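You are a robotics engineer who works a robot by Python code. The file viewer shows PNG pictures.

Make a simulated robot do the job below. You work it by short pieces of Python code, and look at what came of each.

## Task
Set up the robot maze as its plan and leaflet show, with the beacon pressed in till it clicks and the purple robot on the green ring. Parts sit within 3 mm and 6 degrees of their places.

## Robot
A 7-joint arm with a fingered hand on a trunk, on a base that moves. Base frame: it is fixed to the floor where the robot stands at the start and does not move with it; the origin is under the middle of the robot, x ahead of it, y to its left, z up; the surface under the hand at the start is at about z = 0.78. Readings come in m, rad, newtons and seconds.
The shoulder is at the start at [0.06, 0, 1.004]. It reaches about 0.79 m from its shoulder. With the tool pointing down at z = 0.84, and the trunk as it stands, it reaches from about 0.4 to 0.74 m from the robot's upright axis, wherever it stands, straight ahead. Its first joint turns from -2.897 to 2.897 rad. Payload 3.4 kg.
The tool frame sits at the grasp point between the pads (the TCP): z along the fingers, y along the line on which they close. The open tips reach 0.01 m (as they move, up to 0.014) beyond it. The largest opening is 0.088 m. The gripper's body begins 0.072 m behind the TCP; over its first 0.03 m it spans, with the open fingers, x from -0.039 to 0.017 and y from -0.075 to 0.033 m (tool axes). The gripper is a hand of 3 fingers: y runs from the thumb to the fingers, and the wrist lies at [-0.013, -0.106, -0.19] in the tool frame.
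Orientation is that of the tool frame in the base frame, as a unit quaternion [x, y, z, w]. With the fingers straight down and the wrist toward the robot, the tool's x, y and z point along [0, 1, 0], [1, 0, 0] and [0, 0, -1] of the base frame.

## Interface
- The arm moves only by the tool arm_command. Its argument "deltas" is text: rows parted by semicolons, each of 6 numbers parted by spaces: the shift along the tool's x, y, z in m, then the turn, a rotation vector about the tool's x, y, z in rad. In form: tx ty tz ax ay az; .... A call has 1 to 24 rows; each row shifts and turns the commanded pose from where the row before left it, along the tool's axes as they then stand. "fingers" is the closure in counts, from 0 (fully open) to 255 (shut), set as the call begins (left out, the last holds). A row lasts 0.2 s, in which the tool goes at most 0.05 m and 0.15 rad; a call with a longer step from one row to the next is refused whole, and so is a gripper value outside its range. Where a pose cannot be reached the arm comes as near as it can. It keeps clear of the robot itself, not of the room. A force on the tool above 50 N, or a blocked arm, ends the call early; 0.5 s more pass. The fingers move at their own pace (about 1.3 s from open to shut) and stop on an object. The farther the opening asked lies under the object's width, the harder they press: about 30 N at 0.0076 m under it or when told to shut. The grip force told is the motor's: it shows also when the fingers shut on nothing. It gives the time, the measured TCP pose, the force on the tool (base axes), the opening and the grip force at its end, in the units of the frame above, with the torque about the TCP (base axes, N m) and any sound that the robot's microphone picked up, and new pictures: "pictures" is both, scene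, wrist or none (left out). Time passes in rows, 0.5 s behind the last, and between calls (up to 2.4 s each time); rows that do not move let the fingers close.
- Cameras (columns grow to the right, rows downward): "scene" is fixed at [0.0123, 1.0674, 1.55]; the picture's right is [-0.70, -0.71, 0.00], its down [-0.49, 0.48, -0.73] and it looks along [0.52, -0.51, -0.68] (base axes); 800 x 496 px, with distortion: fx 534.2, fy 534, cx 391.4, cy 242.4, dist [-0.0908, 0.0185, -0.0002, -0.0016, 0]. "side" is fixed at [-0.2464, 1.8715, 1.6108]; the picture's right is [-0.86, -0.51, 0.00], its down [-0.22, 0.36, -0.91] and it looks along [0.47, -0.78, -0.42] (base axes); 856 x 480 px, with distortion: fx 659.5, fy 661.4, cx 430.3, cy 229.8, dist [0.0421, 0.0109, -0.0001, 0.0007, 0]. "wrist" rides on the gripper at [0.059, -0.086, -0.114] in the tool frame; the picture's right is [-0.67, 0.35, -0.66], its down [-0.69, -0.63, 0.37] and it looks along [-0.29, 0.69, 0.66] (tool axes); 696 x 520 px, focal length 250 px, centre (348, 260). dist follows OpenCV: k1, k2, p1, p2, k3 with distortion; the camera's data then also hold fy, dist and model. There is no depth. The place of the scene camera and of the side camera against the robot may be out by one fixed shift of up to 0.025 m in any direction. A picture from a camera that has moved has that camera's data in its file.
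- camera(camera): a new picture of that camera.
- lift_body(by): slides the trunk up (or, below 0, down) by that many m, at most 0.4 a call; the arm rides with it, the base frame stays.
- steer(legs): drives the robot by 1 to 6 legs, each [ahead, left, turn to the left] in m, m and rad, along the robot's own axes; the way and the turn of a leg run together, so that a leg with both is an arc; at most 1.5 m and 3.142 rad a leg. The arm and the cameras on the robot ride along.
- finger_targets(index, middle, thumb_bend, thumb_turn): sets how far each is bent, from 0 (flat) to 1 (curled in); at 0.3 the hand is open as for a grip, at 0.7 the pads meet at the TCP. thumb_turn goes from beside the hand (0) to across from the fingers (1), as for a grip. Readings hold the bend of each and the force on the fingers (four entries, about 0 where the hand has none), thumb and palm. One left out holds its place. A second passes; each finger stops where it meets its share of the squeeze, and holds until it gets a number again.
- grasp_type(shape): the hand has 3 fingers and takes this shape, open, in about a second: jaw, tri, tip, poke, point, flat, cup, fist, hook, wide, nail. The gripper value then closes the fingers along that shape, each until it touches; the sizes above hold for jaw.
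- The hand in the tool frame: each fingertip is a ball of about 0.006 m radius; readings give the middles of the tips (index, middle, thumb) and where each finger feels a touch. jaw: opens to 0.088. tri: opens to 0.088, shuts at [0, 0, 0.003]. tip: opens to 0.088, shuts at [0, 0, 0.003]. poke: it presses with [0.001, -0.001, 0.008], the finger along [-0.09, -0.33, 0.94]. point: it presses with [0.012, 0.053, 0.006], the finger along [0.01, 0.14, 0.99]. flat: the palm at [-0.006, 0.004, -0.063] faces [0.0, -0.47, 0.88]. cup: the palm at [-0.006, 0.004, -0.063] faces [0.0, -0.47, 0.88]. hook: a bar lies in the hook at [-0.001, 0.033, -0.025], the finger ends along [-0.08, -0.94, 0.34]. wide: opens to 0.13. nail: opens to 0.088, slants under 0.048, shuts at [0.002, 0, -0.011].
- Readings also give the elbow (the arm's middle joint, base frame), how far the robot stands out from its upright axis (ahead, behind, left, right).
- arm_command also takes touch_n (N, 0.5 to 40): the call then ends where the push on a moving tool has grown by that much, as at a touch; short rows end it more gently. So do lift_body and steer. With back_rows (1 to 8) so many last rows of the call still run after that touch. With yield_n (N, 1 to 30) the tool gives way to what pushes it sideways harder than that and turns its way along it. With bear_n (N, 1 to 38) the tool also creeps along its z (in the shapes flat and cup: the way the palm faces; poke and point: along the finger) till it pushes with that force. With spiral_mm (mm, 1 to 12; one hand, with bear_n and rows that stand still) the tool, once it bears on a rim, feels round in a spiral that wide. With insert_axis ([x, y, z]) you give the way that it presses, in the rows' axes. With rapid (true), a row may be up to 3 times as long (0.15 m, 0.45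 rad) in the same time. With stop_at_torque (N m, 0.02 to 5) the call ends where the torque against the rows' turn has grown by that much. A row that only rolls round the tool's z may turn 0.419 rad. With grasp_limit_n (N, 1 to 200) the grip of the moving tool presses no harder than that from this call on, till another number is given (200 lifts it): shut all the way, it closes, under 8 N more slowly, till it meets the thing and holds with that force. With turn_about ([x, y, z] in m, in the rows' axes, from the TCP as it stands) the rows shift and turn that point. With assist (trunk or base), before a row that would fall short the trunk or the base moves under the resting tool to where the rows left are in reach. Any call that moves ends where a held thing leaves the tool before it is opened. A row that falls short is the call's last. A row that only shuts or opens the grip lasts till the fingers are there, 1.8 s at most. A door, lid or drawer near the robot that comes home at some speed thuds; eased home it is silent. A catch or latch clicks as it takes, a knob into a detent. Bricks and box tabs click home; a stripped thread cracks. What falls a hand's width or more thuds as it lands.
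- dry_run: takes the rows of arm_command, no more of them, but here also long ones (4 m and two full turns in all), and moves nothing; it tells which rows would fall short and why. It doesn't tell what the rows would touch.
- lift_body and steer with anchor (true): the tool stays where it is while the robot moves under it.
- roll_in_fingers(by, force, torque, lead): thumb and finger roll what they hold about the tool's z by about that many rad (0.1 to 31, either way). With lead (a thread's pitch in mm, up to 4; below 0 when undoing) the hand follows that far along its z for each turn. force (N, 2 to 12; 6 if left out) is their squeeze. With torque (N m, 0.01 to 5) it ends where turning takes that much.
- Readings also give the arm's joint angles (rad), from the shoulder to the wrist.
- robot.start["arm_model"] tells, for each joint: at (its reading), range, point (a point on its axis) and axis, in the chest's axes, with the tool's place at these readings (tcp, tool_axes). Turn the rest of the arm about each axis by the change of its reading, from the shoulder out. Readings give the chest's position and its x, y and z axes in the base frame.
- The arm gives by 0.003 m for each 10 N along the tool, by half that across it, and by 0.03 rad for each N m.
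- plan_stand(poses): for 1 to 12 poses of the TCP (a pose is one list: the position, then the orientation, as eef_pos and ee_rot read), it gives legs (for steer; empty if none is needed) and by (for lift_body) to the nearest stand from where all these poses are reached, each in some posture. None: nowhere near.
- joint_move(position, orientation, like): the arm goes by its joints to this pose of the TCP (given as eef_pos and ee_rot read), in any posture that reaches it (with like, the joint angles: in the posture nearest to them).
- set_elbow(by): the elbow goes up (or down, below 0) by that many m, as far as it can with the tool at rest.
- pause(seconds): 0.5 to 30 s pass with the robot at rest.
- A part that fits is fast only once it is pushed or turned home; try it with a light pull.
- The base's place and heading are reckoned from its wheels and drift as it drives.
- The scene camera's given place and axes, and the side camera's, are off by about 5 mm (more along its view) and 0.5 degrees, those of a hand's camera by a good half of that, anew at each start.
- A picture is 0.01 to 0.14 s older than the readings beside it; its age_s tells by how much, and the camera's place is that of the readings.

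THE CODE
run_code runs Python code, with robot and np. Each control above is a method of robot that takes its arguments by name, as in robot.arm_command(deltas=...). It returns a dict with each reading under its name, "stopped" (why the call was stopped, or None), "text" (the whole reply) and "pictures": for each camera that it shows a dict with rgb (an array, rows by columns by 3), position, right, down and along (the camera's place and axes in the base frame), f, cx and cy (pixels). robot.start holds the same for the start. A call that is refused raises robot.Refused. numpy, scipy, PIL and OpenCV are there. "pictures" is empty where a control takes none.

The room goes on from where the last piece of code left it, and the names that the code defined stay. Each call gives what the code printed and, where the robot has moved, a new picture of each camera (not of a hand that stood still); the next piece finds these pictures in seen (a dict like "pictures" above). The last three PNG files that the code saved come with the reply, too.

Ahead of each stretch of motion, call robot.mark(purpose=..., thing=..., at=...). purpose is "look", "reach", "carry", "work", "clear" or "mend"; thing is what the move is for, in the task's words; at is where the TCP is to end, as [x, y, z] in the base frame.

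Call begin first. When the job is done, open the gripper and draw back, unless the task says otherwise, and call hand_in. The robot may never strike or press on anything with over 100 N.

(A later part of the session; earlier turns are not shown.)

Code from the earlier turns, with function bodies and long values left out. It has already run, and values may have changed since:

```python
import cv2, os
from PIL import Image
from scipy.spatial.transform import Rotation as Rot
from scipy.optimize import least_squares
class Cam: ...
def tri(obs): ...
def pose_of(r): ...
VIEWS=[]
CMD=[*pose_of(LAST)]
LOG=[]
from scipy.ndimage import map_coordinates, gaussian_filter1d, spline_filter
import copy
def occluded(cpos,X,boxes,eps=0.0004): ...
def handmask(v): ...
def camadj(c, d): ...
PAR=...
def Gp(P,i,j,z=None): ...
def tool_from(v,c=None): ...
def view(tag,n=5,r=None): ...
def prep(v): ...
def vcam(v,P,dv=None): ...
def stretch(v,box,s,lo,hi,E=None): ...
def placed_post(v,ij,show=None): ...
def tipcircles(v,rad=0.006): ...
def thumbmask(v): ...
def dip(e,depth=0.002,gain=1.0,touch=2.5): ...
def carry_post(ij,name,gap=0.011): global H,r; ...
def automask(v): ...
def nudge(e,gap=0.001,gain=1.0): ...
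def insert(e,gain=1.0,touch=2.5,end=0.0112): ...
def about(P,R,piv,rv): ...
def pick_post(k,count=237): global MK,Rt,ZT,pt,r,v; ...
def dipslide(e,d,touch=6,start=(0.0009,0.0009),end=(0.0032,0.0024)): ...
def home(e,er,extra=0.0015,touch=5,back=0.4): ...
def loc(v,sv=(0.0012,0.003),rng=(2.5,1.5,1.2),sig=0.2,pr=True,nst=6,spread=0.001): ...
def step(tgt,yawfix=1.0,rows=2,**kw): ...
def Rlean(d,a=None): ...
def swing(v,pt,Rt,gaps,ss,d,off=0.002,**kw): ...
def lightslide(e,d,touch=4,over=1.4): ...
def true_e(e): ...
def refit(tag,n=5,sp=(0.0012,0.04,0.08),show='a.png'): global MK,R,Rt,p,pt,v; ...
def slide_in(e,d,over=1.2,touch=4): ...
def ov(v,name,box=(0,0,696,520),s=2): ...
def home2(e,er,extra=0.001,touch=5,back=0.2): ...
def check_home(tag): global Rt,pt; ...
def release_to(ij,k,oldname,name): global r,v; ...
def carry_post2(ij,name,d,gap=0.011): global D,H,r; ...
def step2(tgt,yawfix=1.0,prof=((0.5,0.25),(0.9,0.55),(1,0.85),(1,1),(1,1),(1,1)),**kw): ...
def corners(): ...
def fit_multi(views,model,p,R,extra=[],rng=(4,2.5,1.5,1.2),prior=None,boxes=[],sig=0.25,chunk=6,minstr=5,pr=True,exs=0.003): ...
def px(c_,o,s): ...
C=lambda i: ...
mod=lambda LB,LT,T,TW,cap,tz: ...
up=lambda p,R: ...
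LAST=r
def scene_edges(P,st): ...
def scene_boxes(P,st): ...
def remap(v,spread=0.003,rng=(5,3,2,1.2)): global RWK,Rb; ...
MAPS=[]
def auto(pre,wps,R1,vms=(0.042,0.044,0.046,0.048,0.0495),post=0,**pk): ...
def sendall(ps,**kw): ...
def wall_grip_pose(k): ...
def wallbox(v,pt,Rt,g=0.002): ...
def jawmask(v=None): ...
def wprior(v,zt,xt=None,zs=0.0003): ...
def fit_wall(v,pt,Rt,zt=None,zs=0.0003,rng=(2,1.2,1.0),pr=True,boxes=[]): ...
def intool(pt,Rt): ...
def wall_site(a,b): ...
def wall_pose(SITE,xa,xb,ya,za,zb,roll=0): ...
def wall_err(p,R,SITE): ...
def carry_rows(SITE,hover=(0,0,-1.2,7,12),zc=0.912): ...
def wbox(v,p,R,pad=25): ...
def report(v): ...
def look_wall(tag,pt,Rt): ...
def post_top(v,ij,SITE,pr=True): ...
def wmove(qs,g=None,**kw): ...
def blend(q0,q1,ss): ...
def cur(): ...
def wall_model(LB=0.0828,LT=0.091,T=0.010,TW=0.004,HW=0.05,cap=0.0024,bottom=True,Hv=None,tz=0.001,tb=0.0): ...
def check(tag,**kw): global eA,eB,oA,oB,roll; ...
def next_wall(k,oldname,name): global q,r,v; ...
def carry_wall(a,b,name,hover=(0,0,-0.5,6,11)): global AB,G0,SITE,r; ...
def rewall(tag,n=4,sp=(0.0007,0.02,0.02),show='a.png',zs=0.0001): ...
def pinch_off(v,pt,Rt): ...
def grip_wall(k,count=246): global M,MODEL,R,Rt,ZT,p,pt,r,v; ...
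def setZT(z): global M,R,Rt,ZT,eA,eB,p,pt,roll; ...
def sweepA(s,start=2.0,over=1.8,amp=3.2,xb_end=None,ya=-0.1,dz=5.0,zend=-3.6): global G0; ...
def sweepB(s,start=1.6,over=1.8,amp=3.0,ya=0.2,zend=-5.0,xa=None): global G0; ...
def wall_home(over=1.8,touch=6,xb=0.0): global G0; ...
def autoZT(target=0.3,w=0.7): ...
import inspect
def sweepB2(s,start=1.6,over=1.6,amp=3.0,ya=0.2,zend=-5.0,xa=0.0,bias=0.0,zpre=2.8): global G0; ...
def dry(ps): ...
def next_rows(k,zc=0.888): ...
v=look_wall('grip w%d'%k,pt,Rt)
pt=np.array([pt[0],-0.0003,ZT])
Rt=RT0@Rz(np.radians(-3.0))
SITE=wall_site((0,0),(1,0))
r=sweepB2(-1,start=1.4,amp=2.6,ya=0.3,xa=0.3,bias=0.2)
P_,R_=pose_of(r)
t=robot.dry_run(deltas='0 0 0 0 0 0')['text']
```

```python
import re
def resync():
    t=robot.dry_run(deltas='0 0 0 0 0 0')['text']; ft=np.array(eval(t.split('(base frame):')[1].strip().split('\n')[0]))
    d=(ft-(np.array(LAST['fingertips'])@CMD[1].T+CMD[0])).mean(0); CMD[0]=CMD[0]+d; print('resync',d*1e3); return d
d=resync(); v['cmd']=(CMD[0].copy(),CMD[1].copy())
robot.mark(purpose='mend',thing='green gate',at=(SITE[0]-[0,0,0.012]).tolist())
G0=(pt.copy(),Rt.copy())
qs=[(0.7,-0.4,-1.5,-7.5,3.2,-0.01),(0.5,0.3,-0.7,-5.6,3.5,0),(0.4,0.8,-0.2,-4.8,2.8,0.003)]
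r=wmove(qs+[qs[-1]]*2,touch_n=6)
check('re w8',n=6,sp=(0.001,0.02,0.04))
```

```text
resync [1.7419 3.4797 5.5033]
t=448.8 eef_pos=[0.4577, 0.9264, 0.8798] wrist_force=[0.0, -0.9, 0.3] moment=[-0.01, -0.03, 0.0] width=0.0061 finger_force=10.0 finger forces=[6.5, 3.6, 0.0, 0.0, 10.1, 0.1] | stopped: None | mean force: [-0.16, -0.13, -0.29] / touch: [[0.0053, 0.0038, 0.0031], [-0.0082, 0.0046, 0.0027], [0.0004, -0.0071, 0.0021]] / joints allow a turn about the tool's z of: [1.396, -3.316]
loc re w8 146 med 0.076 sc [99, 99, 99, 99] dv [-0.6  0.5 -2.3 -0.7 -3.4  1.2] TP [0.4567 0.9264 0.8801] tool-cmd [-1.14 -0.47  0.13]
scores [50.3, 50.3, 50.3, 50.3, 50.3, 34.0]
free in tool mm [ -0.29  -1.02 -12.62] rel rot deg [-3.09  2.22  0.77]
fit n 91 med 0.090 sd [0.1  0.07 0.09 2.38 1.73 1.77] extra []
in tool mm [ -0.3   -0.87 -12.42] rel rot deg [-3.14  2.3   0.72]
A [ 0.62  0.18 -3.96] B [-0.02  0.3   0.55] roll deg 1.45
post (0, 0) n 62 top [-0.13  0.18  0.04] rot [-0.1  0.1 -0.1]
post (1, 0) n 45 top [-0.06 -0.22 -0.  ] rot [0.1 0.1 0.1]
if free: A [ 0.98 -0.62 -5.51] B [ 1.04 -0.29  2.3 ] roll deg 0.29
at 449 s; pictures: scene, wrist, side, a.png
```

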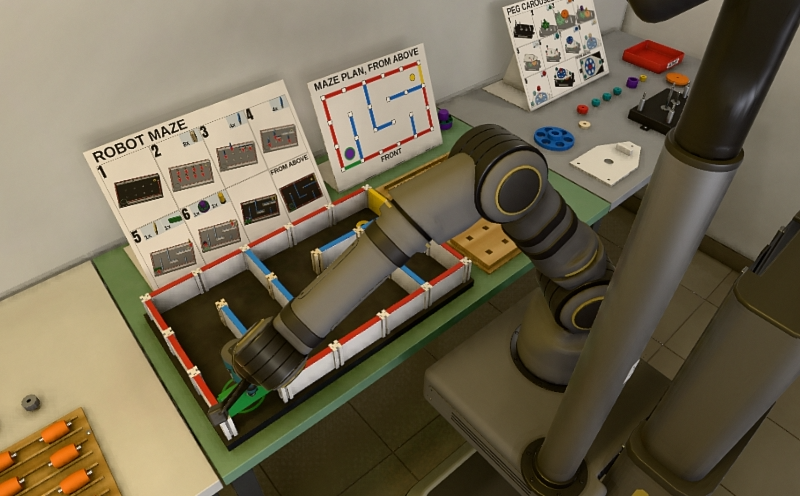

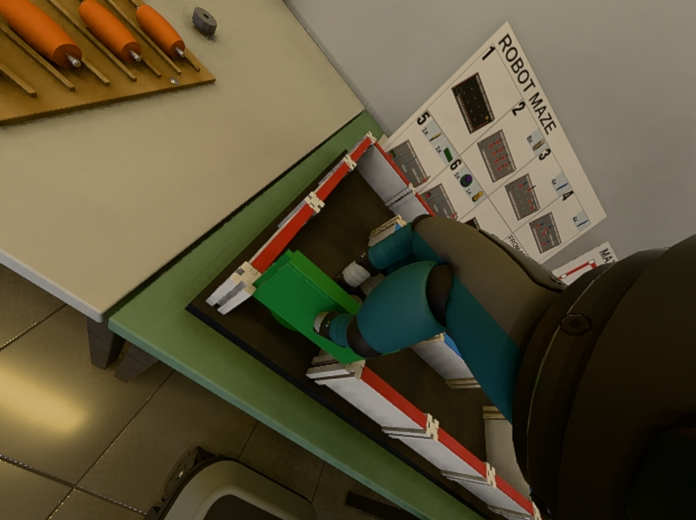

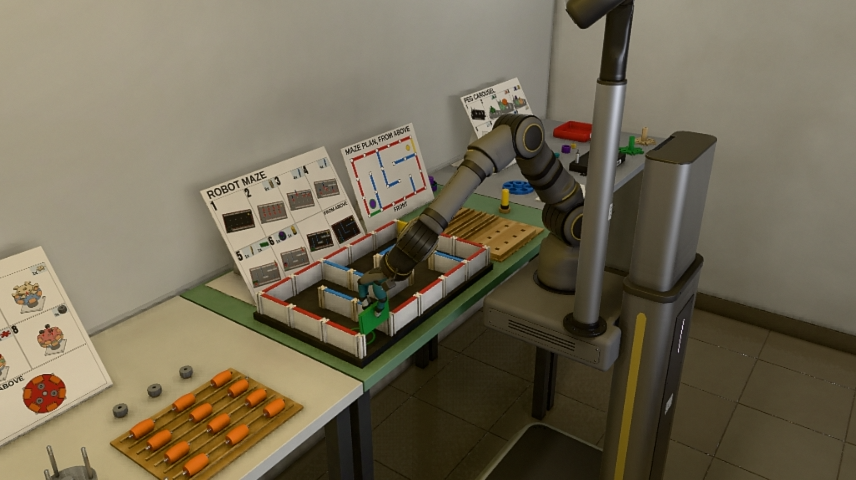

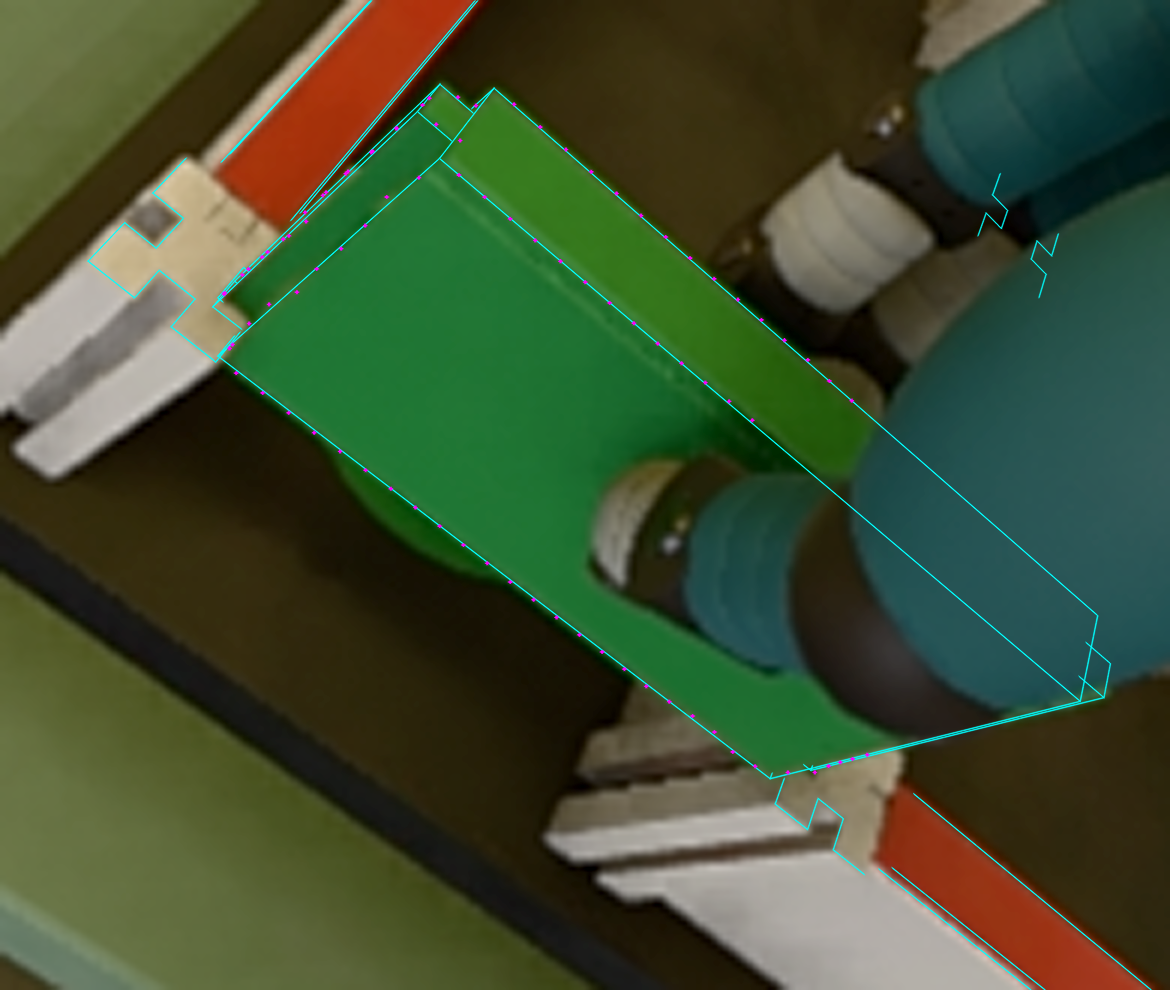

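```python
robot.mark(purpose='work',thing='green gate',at=(SITE[0]-[0,0,0.012]).tolist())
G0=(pt.copy(),Rt.copy())
qs=[(0.4,-0.5,0.2,-4.8,-0.8,0.02),(0.4,-0.8,0.2,-5.2,-1.5,0.018),(0.5,0.6,0.2,-5.2,-1.6,0.015),(0.7,2.0,0.2,-5.3,-1.8,0.012),(0.5,1.0,0.2,-6.2,-3.0,0.008),(0.3,0.2,0.1,-7.8,-5.0,0.004)]
r=wmove(qs+[qs[-1]]*2,touch_n=6)
check('B2 w8',n=6,sp=(0.001,0.02,0.04))
```

```text
t=450.8 eef_pos=[0.4572, 0.9273, 0.8751] wrist_force=[-0.6, -0.6, -0.1] moment=[0.01, -0.01, 0.01] width=0.0061 finger_force=10.3 finger forces=[6.4, 3.6, 0.0, 0.0, 10.0, 0.0] | stopped: None | mean force: [0.23, -0.92, -0.34] / touch: [[0.0047, 0.0025, 0.0032], [-0.0085, 0.0039, 0.003], [-0.0001, -0.0063, 0.0019]] / joints allow a turn about the tool's z of: [1.571, -3.491]
loc B2 w8 141 med 0.072 sc [101, 101, 101, 101] dv [-0.4  0.3 -1.2  0.6 -1.3  0. ] TP [0.4561 0.9262 0.8753] tool-cmd [-0.8   0.04  0.01]
scores [48.2, 48.2, 48.2, 48.2, 48.2, 47.8]
free in tool mm [  0.01  -0.79 -12.44] rel rot deg [-4.13  2.55  0.57]
fit n 89 med 0.074 sd [0.1  0.08 0.09 2.77 1.73 2.08] extra []
in tool mm [  0.01  -0.77 -12.41] rel rot deg [-4.13  2.57  0.57]
A [ 0.53  0.02 -8.73] B [ 0.26  0.14 -4.23] roll deg 0.54
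post (0, 0) n 69 top [-0.1   0.07  0.04] rot [ 0.1  0.2 -0.1]
post (1, 0) n 49 top [-0.04 -0.29  0.01] rot [ 0.1  0.1 -0. ]
if free: A [ 0.53  0.58 -7.98] B [ 0.52  0.63 -5.05] roll deg 0.27
at 451 s; pictures: scene, wrist, side, a.png
```

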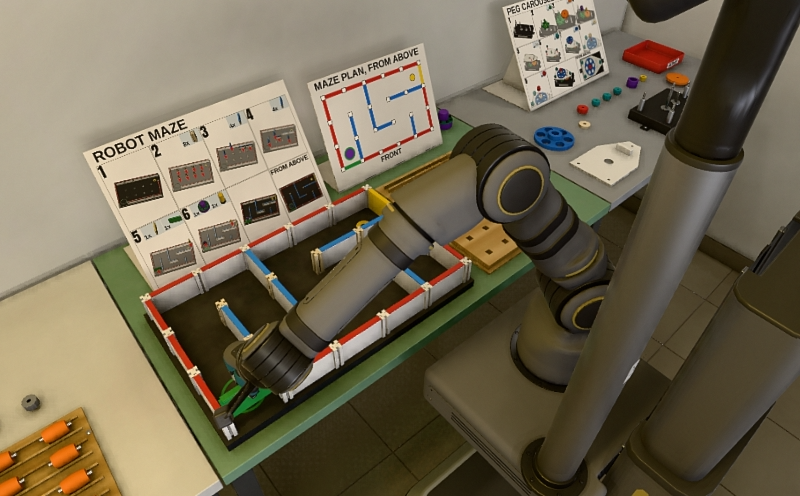

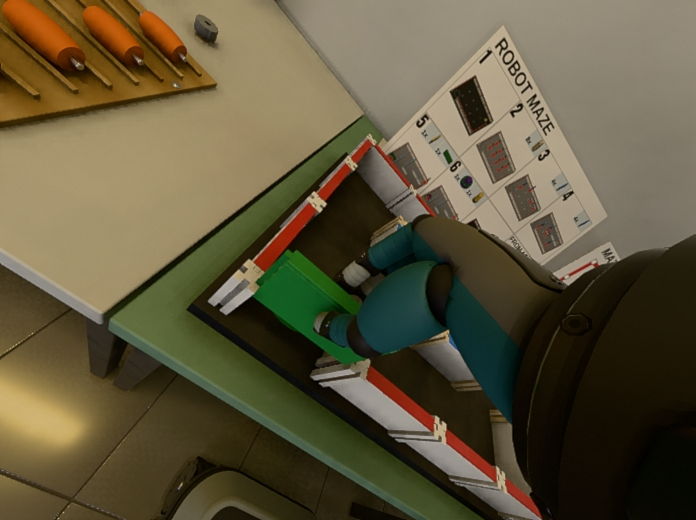

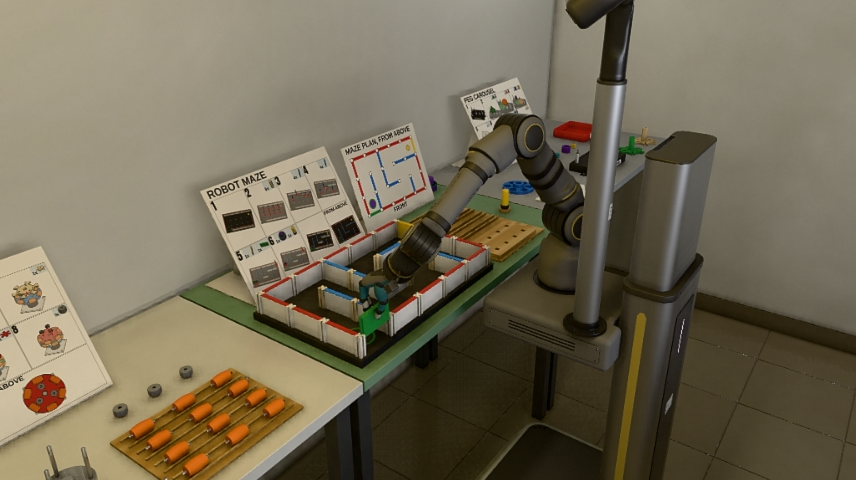

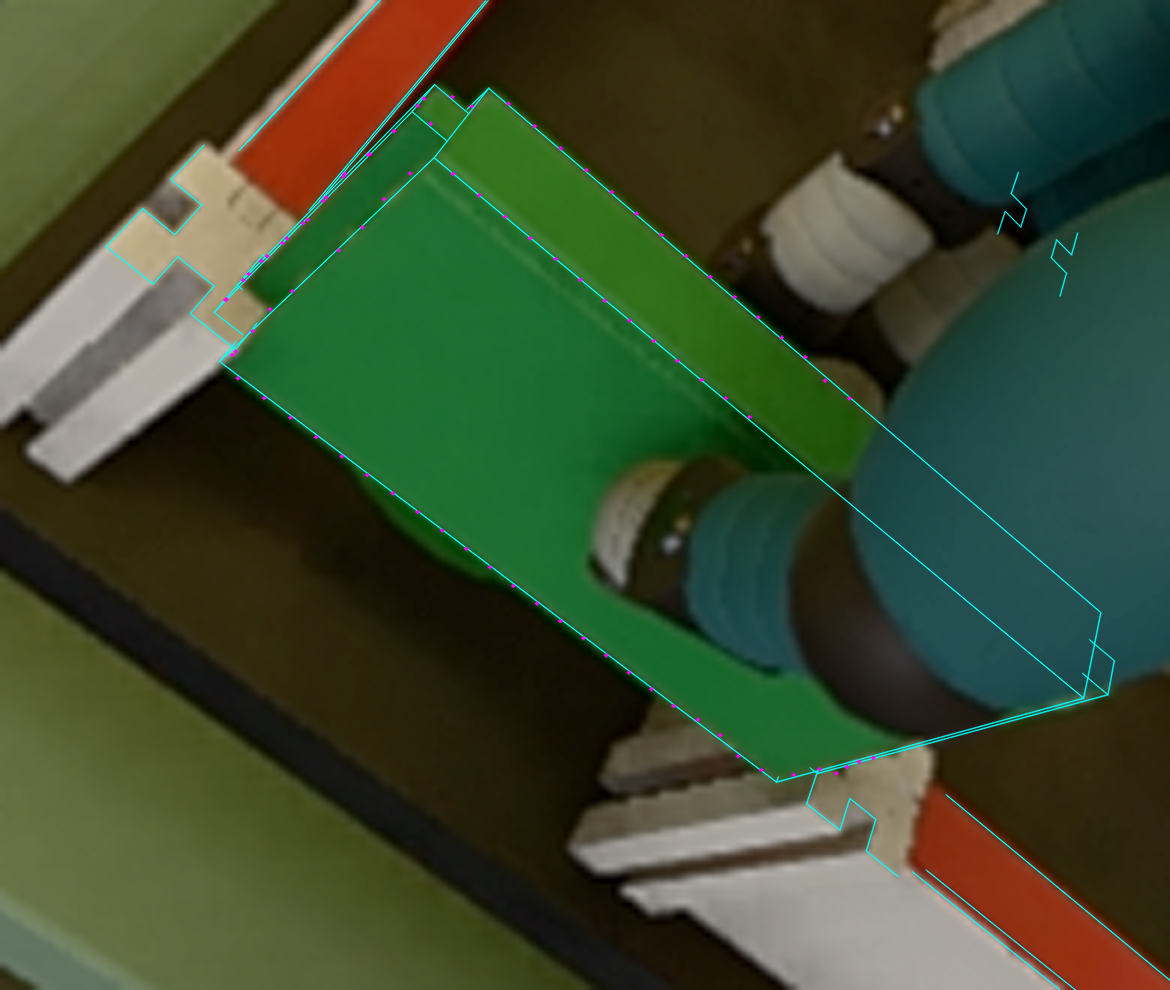

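```python
r=wall_home(over=1.5,xb=0.3)
check('home w8',n=6,sp=(0.001,0.02,0.04))
```

```text
t=453.1 eef_pos=[0.4556, 0.9231, 0.8335] wrist_force=[2.3, 2.3, 3.6] moment=[-0.01, -0.03, 0.01] width=0.0064 finger_force=11.0 finger forces=[6.6, 4.2, 0.0, 0.1, 9.8, 0.0] | stopped: None | mean force: [1.51, 3.25, 2.04] / touch: [[0.0055, 0.0043, 0.0034], [-0.0085, 0.004, 0.0025], [0.0007, -0.0062, 0.0023]] / joints allow a turn about the tool's z of: [1.92, -5.585]
loc home w8 135 med 0.058 sc [96, 96, 96, 96] dv [ 0.4 -0.2 -1.5  0.9 -1.4 -0.7] TP [0.4545 0.9235 0.8331] tool-cmd [-1.86 -0.7   0.69]
scores [51.8, 50.3, 50.3, 37.8, 37.2, 37.1]
free in tool mm [ -2.79  -0.05 -12.49] rel rot deg [-4.6   2.39  0.53]
fit n 83 med 0.083 sd [0.09 0.07 0.09 2.38 1.63 1.66] extra []
in tool mm [ -2.8    0.01 -12.41] rel rot deg [-4.62  2.42  0.5 ]
A [  0.42  -4.16 -49.38] B [  0.1   -4.15 -48.58] roll deg -0.30
post (0, 0) n 66 top [-0.07  0.04  0.06] rot [0.  0.1 0. ]
post (1, 0) n 45 top [-0.01 -0.11  0.  ] rot [ 0.1  0.1 -0. ]
if free: A [ -0.51  -0.93 -48.84] B [ -0.7   -0.93 -48.81] roll deg -0.16
at 453 s; pictures: scene, wrist, side, a.png
```

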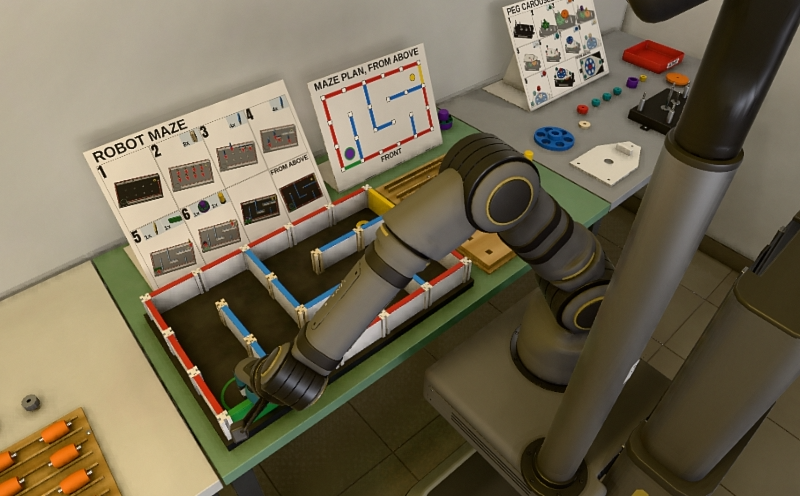

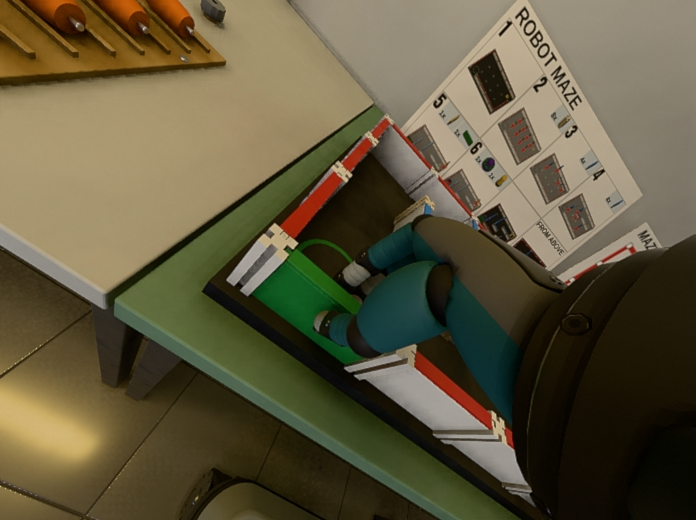

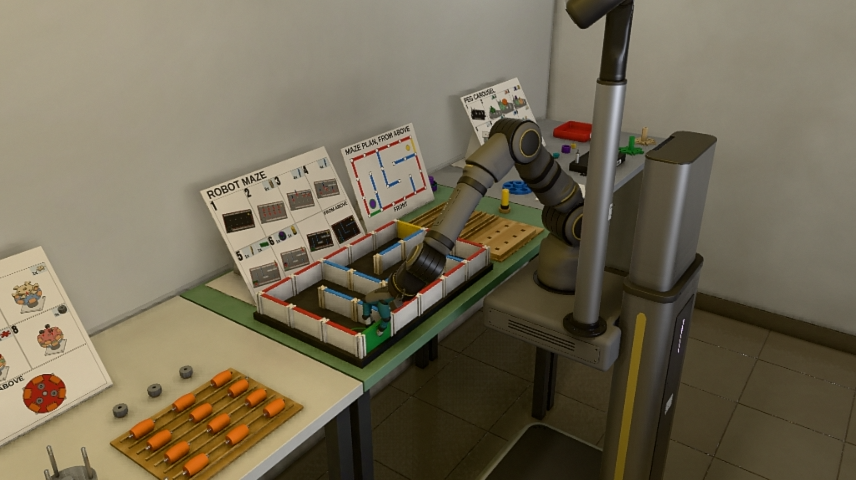

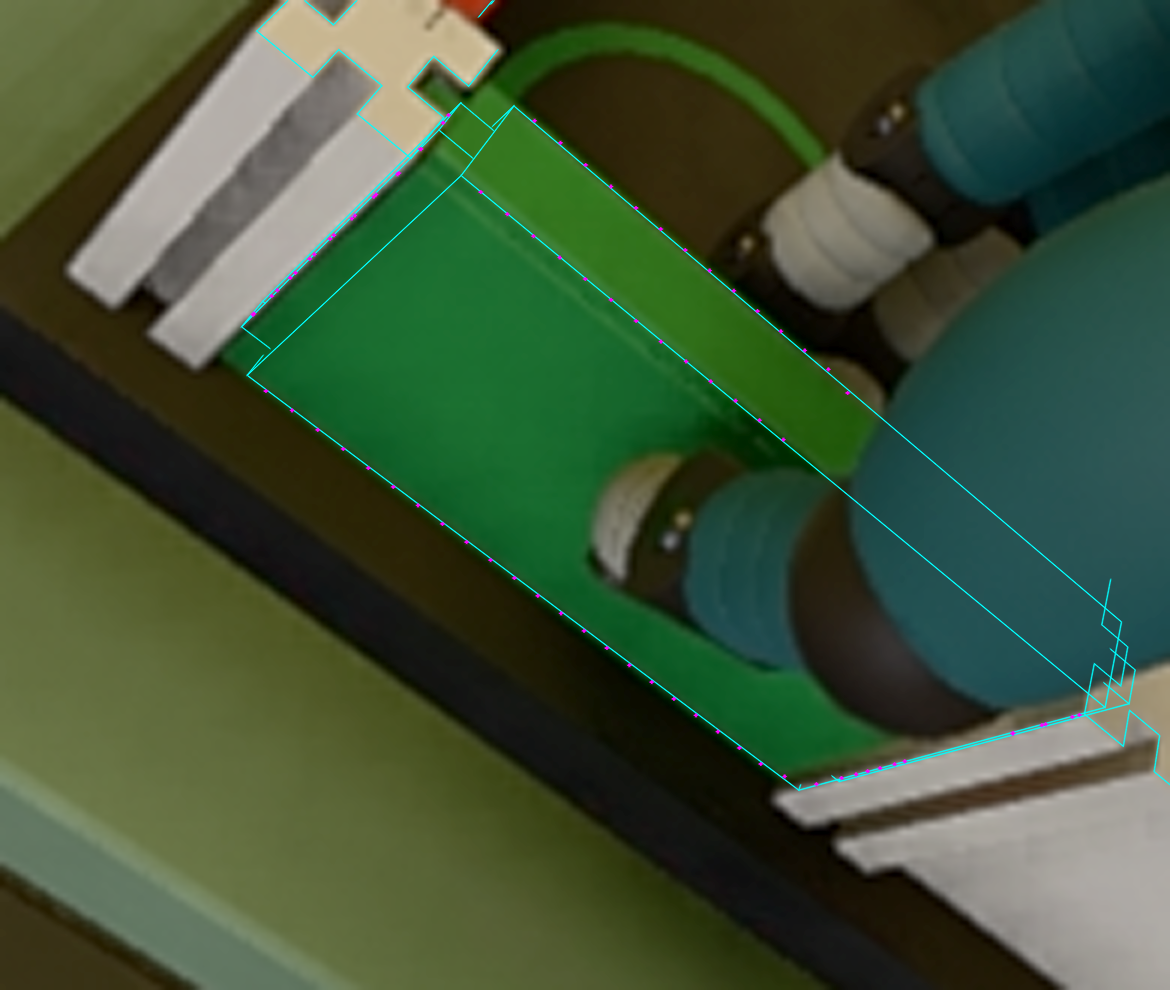

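```python
print(v.keys())
key=[k for k in v.keys() if isinstance(v[k],str)][0]
def vis(vv,P):
    c=vcam(vv,PAR); d=(P-c.pos)@c.R[2]
    if d<0.03: return None
    uv=c.proj(P)
    if not(10<uv[0]<686 and 10<uv[1]<510): return None
    if handmask(vv)[int(uv[1]),int(uv[0])]: return None
    return np.round(uv).astype(int).tolist(),round(float(np.linalg.norm(P-c.pos)),2)
Pb=np.array([0.543,0.094,0.82]); Pr=np.array([0.842,0.053,0.81]); Ps=Gp(PAR,4.5,2.5,0.80); Pg=Gp(PAR,0.5,0.5)
print(Ps,Pg,len(VIEWS))
for i,x in enumerate(VIEWS):
    o=[(n,vis(x,P)) for n,P in (('beacon',Pb),('robot',Pr),('socket',Ps))]
    o=[a for a in o if a[1]]
    if o: print(i,x[key],o)
```

```text
dict_keys(['tag', 'p', 'img', 'fl', 'P', 'R', 'r', 'st', 'cmd', 'TP', 'TR', 'held', 'c0', 'sp', 'spg', 'hm', 'dv', 'M'])
[0.6699 0.5043 0.8   ] [0.5037 0.9195 0.7964] 175
0 stand1 [('beacon', ([400, 445], 0.52)), ('socket', ([227, 237], 0.41))]
1 hover r0 [('beacon', ([460, 403], 0.42)), ('socket', ([257, 140], 0.35))]
2 at r0 [('beacon', ([511, 402], 0.4)), ('socket', ([285, 97], 0.31))]
3 grip r0 [('beacon', ([511, 403], 0.4)), ('socket', ([285, 97], 0.31))]
16 clear 42 [('socket', ([296, 262], 0.29))]
17 tip open [('socket', ([295, 262], 0.29))]
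18 above r4 [('socket', ([298, 103], 0.37))]
19 at r4 [('socket', ([306, 88], 0.36))]
20 grip r4 [('socket', ([307, 89], 0.36))]
23 mouth 41 [('socket', ([373, 233], 0.3))]
25 dip 41b [('socket', ([373, 228], 0.3))]
26 home 41 [('robot', ([527, 259], 0.72)), ('socket', ([378, 224], 0.3))]
27 above r5 [('socket', ([267, 71], 0.38))]
28 at r5 [('robot', ([482, 226], 0.62)), ('socket', ([275, 50], 0.37))]
29 grip r5 [('robot', ([482, 227], 0.62)), ('socket', ([275, 51], 0.37))]
30 hover 32 [('socket', ([419, 378], 0.3))]
31 mouth 32 [('socket', ([438, 380], 0.29))]
32 mouth 32b [('socket', ([439, 382], 0.29))]
33 in 32 [('socket', ([440, 383], 0.29))]
34 lean 32 [('socket', ([439, 393], 0.29))]
35 lean 32b [('socket', ([443, 378], 0.28))]
36 slide 32 [('socket', ([446, 376], 0.28))]
37 slide 32b [('socket', ([447, 381], 0.28))]
38 home 32 [('socket', ([449, 385], 0.28))]
39 above r1 [('beacon', ([470, 383], 0.36)), ('socket', ([235, 75], 0.34))]
40 at r1 [('beacon', ([491, 384], 0.35)), ('socket', ([243, 52], 0.33))]
41 grip r1 [('beacon', ([491, 382], 0.35)), ('socket', ([243, 51], 0.33))]
49 above r6 [('robot', ([458, 217], 0.6)), ('socket', ([231, 31], 0.4))]
50 at r6 [('robot', ([469, 210], 0.6))]
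51 grip r6 [('robot', ([469, 211], 0.6))]
52 hover 22 [('socket', ([465, 424], 0.38))]
53 lean 22 [('socket', ([494, 435], 0.37))]
54 slide 22 [('socket', ([496, 441], 0.37))]
55 slide 22b [('socket', ([500, 446], 0.37))]
56 lean 22b [('socket', ([493, 436], 0.37))]
57 edge 22 [('socket', ([493, 426], 0.37))]
58 edge 22b [('socket', ([492, 426], 0.37))]
59 edge 22c [('socket', ([491, 424], 0.37))]
60 lean 22c [('socket', ([461, 421], 0.38))]
61 slide 22 [('socket', ([465, 427], 0.38))]
62 unload 22 [('socket', ([465, 427], 0.39))]
63 dip 22 [('socket', ([464, 422], 0.38))]
64 relean 22 [('socket', ([447, 401], 0.39))]
65 dip 22b [('socket', ([450, 403], 0.39))]
66 slide 22b [('socket', ([453, 407], 0.39))]
67 home 22 [('socket', ([488, 404], 0.37))]
68 above r2 [('beacon', ([447, 362], 0.33)), ('socket', ([196, 32], 0.36))]
69 at r2 [('beacon', ([467, 358], 0.32))]
70 grip r2 [('beacon', ([465, 355], 0.31))]
71 reopen r2 [('beacon', ([467, 359], 0.32))]
72 grip r2b [('beacon', ([467, 358], 0.31))]
79 above r7 [('robot', ([446, 198], 0.58))]
80 at r7 [('robot', ([455, 193], 0.58))]
81 grip r7 [('robot', ([456, 192], 0.58))]
82 hover 21 [('socket', ([454, 346], 0.43))]
83 dip 21 [('socket', ([460, 352], 0.43))]
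84 dip 21b [('socket', ([462, 353], 0.43))]
85 slide 21 [('socket', ([465, 357], 0.43))]
86 slide 21b [('socket', ([464, 357], 0.43))]
89 above r3 [('robot', ([444, 211], 0.53))]
90 at r3 [('robot', ([455, 203], 0.53))]
91 grip r3 [('robot', ([454, 204], 0.53))]
92 hover 11 [('socket', ([484, 382], 0.51))]
97 clear 11 [('socket', ([473, 354], 0.52))]
98 stand2 [('socket', ([476, 405], 0.49))]
99 at w0 [('socket', ([214, 63], 0.26))]
100 grip w0 [('socket', ([211, 64], 0.26))]
109 at w1 [('socket', ([155, 67], 0.23))]
110 grip w1 [('socket', ([161, 72], 0.23))]
119 at w2 [('socket', ([85, 80], 0.21))]
120 grip w2 [('socket', ([83, 80], 0.2))]
127 hover fourth blue wall [('socket', ([296, 292], 0.25))]
128 near w3 [('robot', ([498, 378], 0.63)), ('socket', ([302, 291], 0.25))]
129 A in w3 [('robot', ([504, 379], 0.63)), ('socket', ([306, 291], 0.24))]
130 B in w3 [('socket', ([312, 290], 0.24))]
132 at w4 [('beacon', ([443, 393], 0.23)), ('robot', ([459, 215], 0.46))]
133 grip w4 [('beacon', ([444, 391], 0.23)), ('robot', ([459, 215], 0.46))]
141 at w5 [('beacon', ([438, 464], 0.22))]
142 grip w5 [('beacon', ([437, 458], 0.22))]
162 hover yellow gate [('socket', ([299, 293], 0.25))]
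163 A w9 [('socket', ([302, 295], 0.24))]
164 B w9 [('socket', ([304, 290], 0.24))]
at 453 s; pictures: none, as the robot has not moved
```

```python
def tile(vv,P,half,s,gamma=0.75):
    c=vcam(vv,PAR); u,w_=np.round(c.proj(P)).astype(int); im=cv2.copyMakeBorder(vv['img'],100,100,100,100,cv2.BORDER_CONSTANT)
    t=cv2.resize(im[w_+100-half:w_+100+half,u+100-half:u+100+half],None,fx=s,fy=s,interpolation=cv2.INTER_CUBIC); return (255*(t/255.)**gamma).astype(np.uint8)
Image.fromarray(np.vstack([np.hstack([tile(VIEWS[i],Pb,75,4) for i in ii]) for ii in ((133,142),(70,41))])).save('a.png')
Image.fromarray(np.vstack([np.hstack([tile(VIEWS[i],Pr,40,7) for i in ii]) for ii in ((132,133),(89,79))])).save('b.png')
Image.fromarray(np.vstack([np.hstack([tile(VIEWS[i],Ps,35,8) for i in ii]) for ii in ((119,109),(127,16))])).save('c.png')
```

```text
at 453 s; pictures: a.png, b.png, c.png
```

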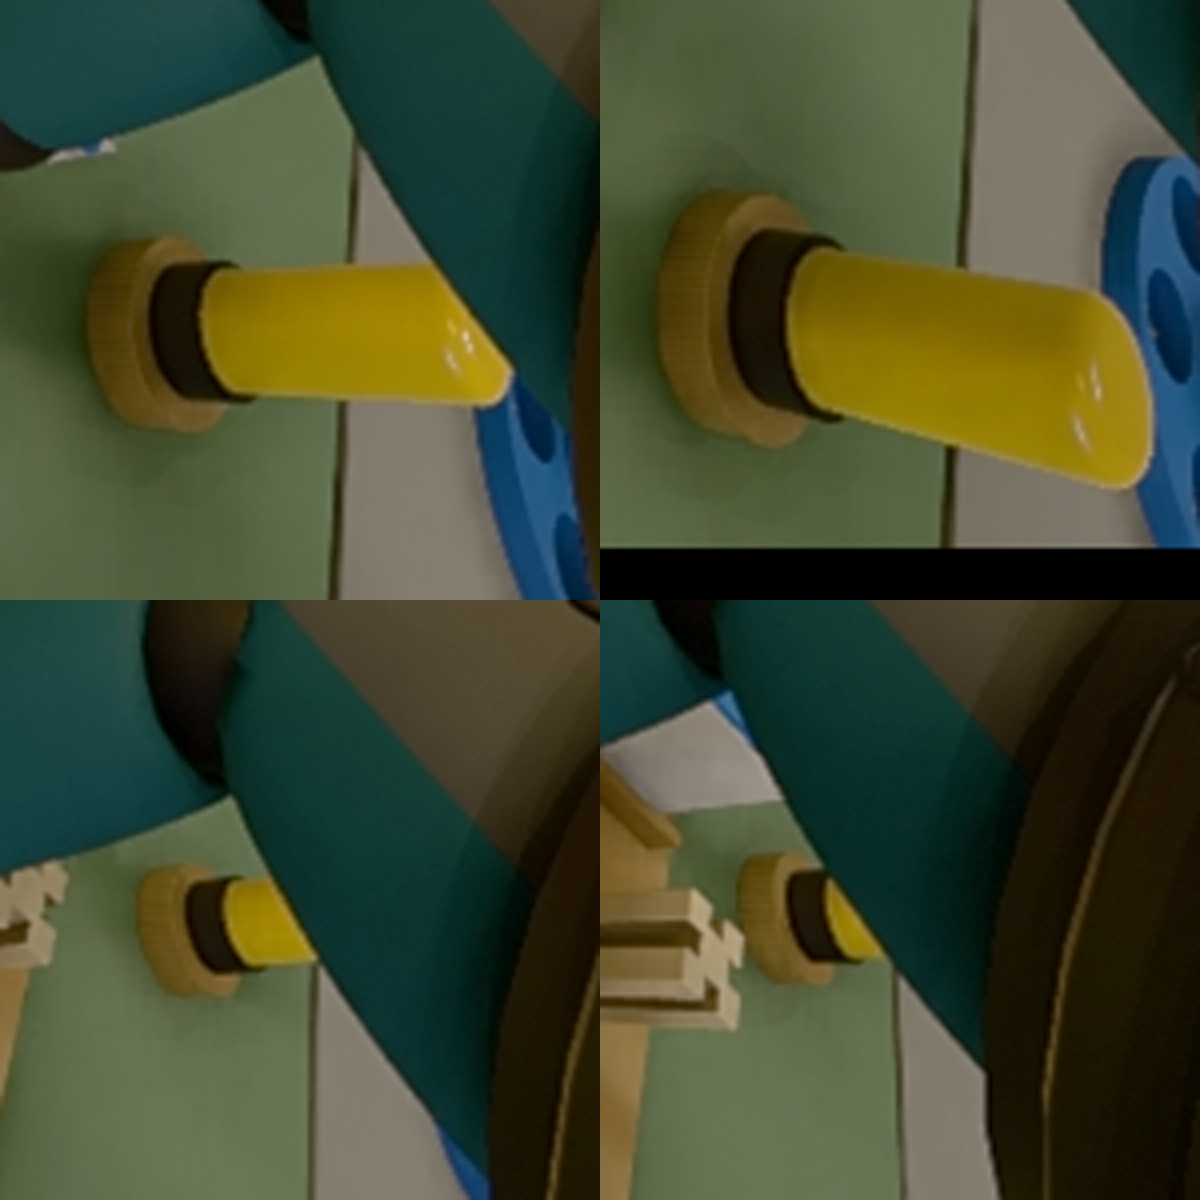

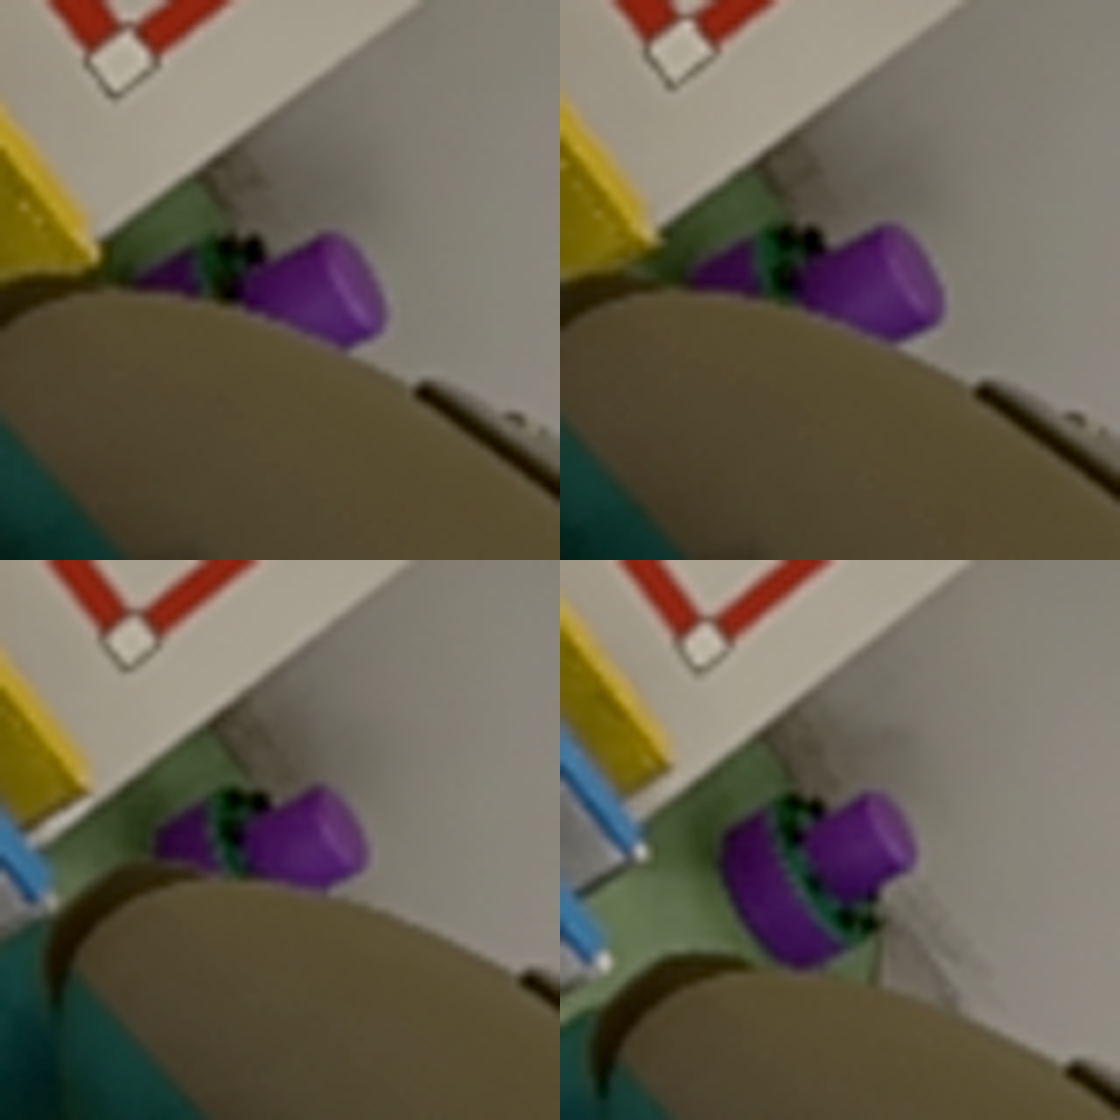

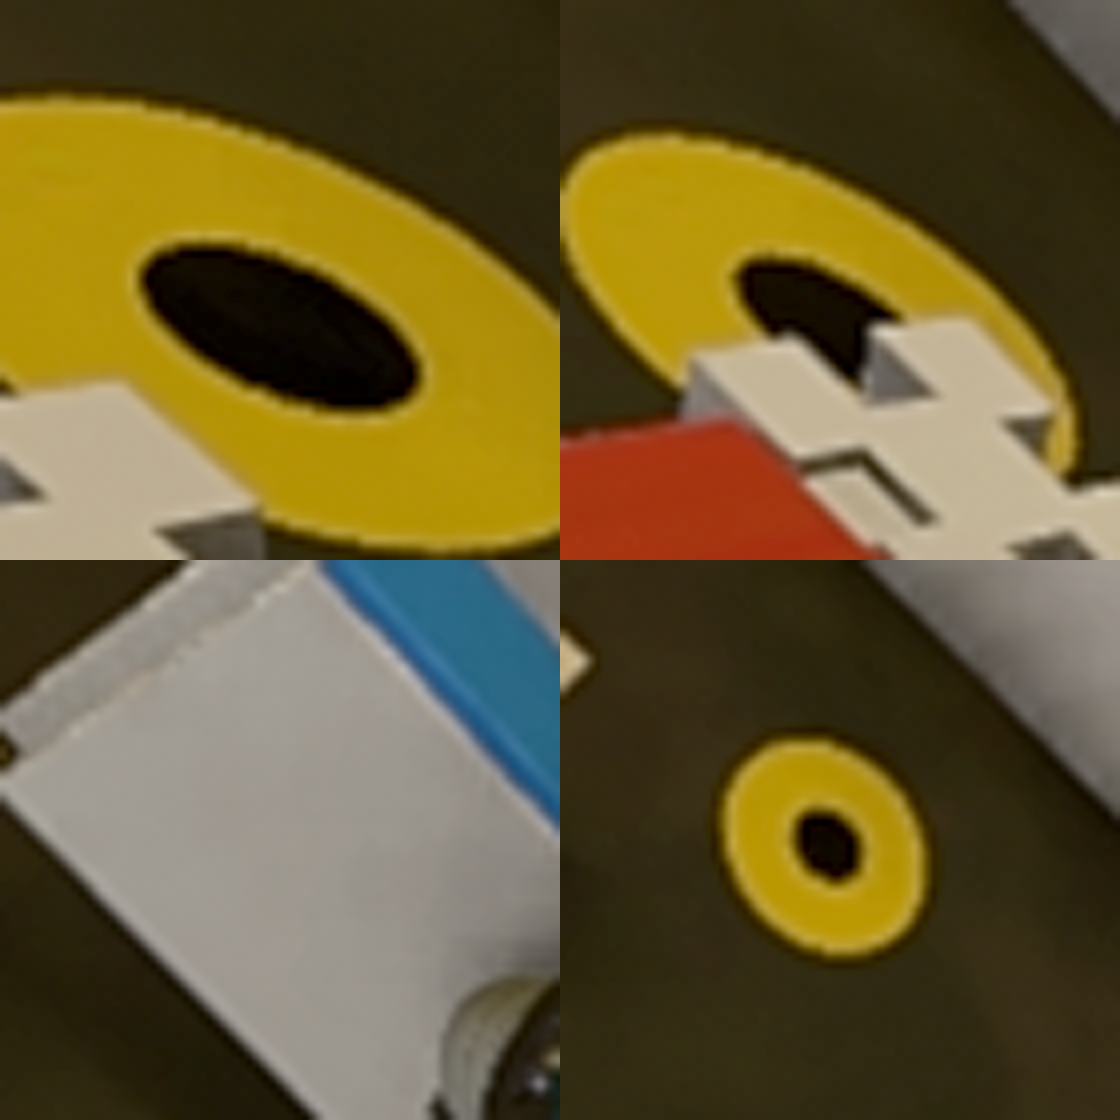

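```python
print(MAPS); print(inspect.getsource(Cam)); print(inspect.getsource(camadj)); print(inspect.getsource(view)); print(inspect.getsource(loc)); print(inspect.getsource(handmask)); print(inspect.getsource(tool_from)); print(PAR)
```

```text
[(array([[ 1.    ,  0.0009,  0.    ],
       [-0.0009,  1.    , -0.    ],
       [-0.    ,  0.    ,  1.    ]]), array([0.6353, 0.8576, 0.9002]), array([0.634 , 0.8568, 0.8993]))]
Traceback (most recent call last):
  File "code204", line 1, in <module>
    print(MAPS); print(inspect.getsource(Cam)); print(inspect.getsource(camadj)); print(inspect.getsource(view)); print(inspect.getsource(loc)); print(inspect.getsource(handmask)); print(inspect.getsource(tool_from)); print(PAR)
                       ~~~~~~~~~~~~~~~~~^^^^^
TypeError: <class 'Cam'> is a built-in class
at 453 s; pictures: none, as the robot has not moved
```

```python
def vc(i):
    vv=VIEWS[i]; c=vcam(vv,PAR)
    if i<98:
        Q,P1,P0=MAPS[0]; c=copy.copy(c); c.pos=np.r_[(Q@np.r_[(c.pos-P1)[:2],0])[:2]+P0[:2],c.pos[2]]; c.R=c.R@Q.T
    return c
def pmeasure(vv,c,X,T,rng,minstr=5,mask=None):
    sp=prep(vv); H,W=sp[0].shape; uv=c.proj(X); d=c.proj(X+T*1e-4)-uv; d/=np.linalg.norm(d,axis=1,keepdims=True)+1e-12; N=np.c_[-d[:,1],d[:,0]]
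    ok=(uv[:,0]>5)&(uv[:,0]<W-6)&(uv[:,1]>5)&(uv[:,1]<H-6)&((X-c.pos)@c.R[2]>0.02)
    if mask is not None:
        ui=np.clip(np.round(uv).astype(int),0,[W-1,H-1]); ok&=mask[ui[:,1],ui[:,0]]==0
    Ts=np.arange(-rng-1.5,rng+1.51,0.25); out=[]; idx=np.where(ok)[0]
    if not len(idx): return None
    G=uv[idx][:,None,None,:]+np.array([-1,0,1.])[None,:,None,None]*d[idx][:,None,None,:]+Ts[None,None,:,None]*N[idx][:,None,None,:]
    prof=np.stack([map_coordinates(s_,[G[...,1],G[...,0]],order=3,prefilter=False,mode='nearest') for s_ in sp],-1).mean(1); lum=prof@np.array([.3,.59,.11])
    g=np.linalg.norm(gaussian_filter1d(prof,1.5,axis=1,order=1,mode='nearest'),axis=2)*4/np.sqrt(3)
    for m,i in enumerate(idx):
        gg=g[m]; pk=[j for j in range(1,len(Ts)-1) if gg[j]>=gg[j-1] and gg[j]>gg[j+1] and abs(Ts[j])<=rng and gg[j]>minstr]
        if not pk: continue
        j=max(pk,key=lambda j:gg[j]*np.exp(-Ts[j]**2/(2*(rng*0.7)**2))); t=Ts[j]+0.125*(gg[j-1]-gg[j+1])/(gg[j-1]-2*gg[j]+gg[j+1])
        l0,l1=lum[m,max(j-5,0)],lum[m,min(j+5,len(Ts)-1)]
        out.append((i,uv[i]+t*N[i],N[i],min(1,gg[j]/20),(l1-l0)/(l1+l0+1e-6)))
    if not out: return None
    return dict(k=np.array([o[0] for o in out]),m=np.array([o[1] for o in out]),n=np.array([o[2] for o in out]),w=np.array([o[3] for o in out]),con=np.array([o[4] for o in out]))
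def rev_pts(cpos,p,R,rings,sils,n=36,ns=8):
    """rings: [(r,z)], sils: [(r,z0,z1)] -> points, tangents (world)"""
    o=R.T@(cpos-p); a=np.arange(n)*2*np.pi/n; X=[];T=[]
    for r_,z in rings: X.append(np.c_[r_*np.cos(a),r_*np.sin(a),np.full(n,z)]); T.append(np.c_[-np.sin(a),np.cos(a),np.zeros(n)])
    D=np.hypot(o[0],o[1]); ph=np.arctan2(o[1],o[0])
    for r_,z0,z1 in sils:
        for s_ in(-1,1):
            t=ph+s_*np.arccos(min(r_/D,0.999)); zz=z0+(z1-z0)*(np.arange(ns)+.5)/ns
            X.append(np.c_[np.full(ns,r_*np.cos(t)),np.full(ns,r_*np.sin(t)),zz]); T.append(np.tile([0,0,1.],(ns,1)))
    return np.vstack(X)@R.T+p,np.vstack(T)@R.T
def cyl_occ(cpos,X,p,R,cyls,eps=0.0003):
    o=R.T@(cpos-p); D=(X-cpos)@R; occ=np.zeros(len(X),bool)
    for r_,z0,z1 in cyls:
        a=D[:,0]**2+D[:,1]**2+1e-18; b=D[:,:2]@o[:2]; c_=o[:2]@o[:2]-(r_-eps)**2; disc=b*b-a*c_; s_=np.sqrt(np.maximum(disc,0))
        t1,t2=(-b-s_)/a,(-b+s_)/a; dz=np.where(abs(D[:,2])<1e-12,1e-12,D[:,2]); u1,u2=(z0+eps-o[2])/dz,(z1-eps-o[2])/dz
        tn=np.maximum(t1,np.minimum(u1,u2)); tf=np.minimum(t2,np.maximum(u1,u2)); occ|=(disc>0)&(tn<tf)&(tn<1)&(tf>0)
    return occ
def rev_fit(obs,model,x0,sx,rng=(4,2.5,1.5,1.2),sig=0.25,n=36,ns=8,pr=True,minstr=5,prior=None):
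    """obs: [(view,cam,mask,boxes)], model(x)->p,R,rings,sils,solids"""
    x=np.array(x0,float); x0=x.copy(); sx=np.array(sx,float)
    for g in rng:
        Ms=[]
        for vv,c,mask,boxes in obs:
            p_,R_,ri,si,so=model(x); X,T=rev_pts(c.pos,p_,R_,ri,si,n,ns); M_=pmeasure(vv,c,X,T,g,minstr,mask)
            if M_ is not None:
                keep=~cyl_occ(c.pos,X[M_['k']],p_,R_,so)
                if len(boxes): keep&=~occluded(c.pos,X[M_['k']],boxes)
                M_={k:a[keep] for k,a in M_.items()}
            Ms.append(M_)
        def ef(x):
            p_,R_,ri,si,so=model(x); es=[]
            for (vv,c,_,_),M_ in zip(obs,Ms):
                if M_ is None or not len(M_['k']): continue
                X,_=rev_pts(c.pos,p_,R_,ri,si,n,ns); es.append((((c.proj(X[M_['k']])-M_['m'])*M_['n']).sum(1)-getattr(c,'eb',0)*M_['con'])*M_['w'])
            return np.concatenate(es)
        def f(x):
            e=ef(x)/(sig*max(1,g/1.5)); return np.r_[np.sign(e)*np.sqrt(np.log1p(e*e)),(x-x0)/sx,prior(x) if prior else []]
        sol=least_squares(f,x,x_scale=1e-3); x=sol.x
    sd=np.sqrt(np.diag(np.linalg.pinv(sol.jac.T@sol.jac))); e=ef(x)
    if pr: print('n',len(e),'med %.3f'%np.median(abs(e)),'x',np.round(x*1e3,2),'sd',np.round(sd*1e3,2))
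    return x,Ms,np.sum(np.exp(-(e/0.25)**2))
def rev_draw(vv,c,m,half,s,M_=None,ctr=None,gamma=0.75):
    p_,R_,ri,si,so=m; X,_=rev_pts(c.pos,p_,R_,ri,si,120,30); X=X[~cyl_occ(c.pos,X,p_,R_,so)]
    u,w_=np.round(c.proj(X.mean(0) if ctr is None else ctr)).astype(int); im=cv2.copyMakeBorder(vv['img'],200,200,200,200,cv2.BORDER_CONSTANT)
    t=cv2.resize(im[w_+200-half:w_+200+half,u+200-half:u+200+half],None,fx=s,fy=s,interpolation=cv2.INTER_CUBIC); t=(255*(t/255.)**gamma).astype(np.uint8)
    f=lambda q:tuple(np.round(((q-[u-half,w_-half]+.5)*s-.5)*16).astype(int).tolist())
    for q_ in c.proj(X): cv2.circle(t,f(q_),12,(0,255,255),-1,cv2.LINE_AA,4)
    if M_ is not None:
        for q_ in M_['m']: cv2.circle(t,f(q_),24,(255,0,255),-1,cv2.LINE_AA,4)
    return t
# socket
def sockm(x): return np.array(x[:3]),np.eye(3),[(x[3],0),(x[4],0)],[],[]
ob=[(VIEWS[i],vc(i),handmask(VIEWS[i]),scene_boxes(PAR,VIEWS[i]['st'])) for i in (119,120,109,110,99,100,16,17,23,26,33,38) if 'dv' in VIEWS[i]]
xs,Ms,_=rev_fit(ob,sockm,[*Gp(PAR,4.5,2.5),0.006,0.015],[.005]*5); print(Gp(PAR,4.5,2.5),len(ob))
Image.fromarray(np.vstack([np.hstack([rev_draw(ob[i][0],ob[i][1],sockm(xs),45,6,Ms[i]) for i in ii]) for ii in ((0,2),(len(ob)-4,len(ob)-1))])).save('c.png')
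# beacon: rough points
print([ 'dv' in VIEWS[i] for i in (132,133,141,142,70,41,3,79,89)])
o133=np.round(vcam(VIEWS[133],PAR).proj(Pb))-75; o142=np.round(vcam(VIEWS[142],PAR).proj(Pb))-75; o70=np.round(vcam(VIEWS[70],PAR).proj(Pb))-75
print(tri([(vc(133),px((232,330),o133,4)),(vc(142),px((825-600,333),o142,4)),(vc(70),px((245,925-600),o70,4))]))
print(vc(142).onz(px((1095-600,385),o142,4),0.852),vc(142).onz(px((735-600,315),o142,4),0.78))
```

```text
n 702 med 0.087 x [669.85 504.26 796.38   6.29  16.03] sd [0.02 0.01 0.02 0.01 0.01]
[0.6699 0.5043 0.7964] 12
[True, True, True, True, True, True, True, True, True]
(array([0.538 , 0.0912, 0.8032]), [array([-0.1,  1. ]), array([-1. , -1.3]), array([ 0.7, -0.1])])
[0.5375 0.096  0.852 ] [0.538 0.086 0.78 ]
at 453 s; pictures: c.png
```

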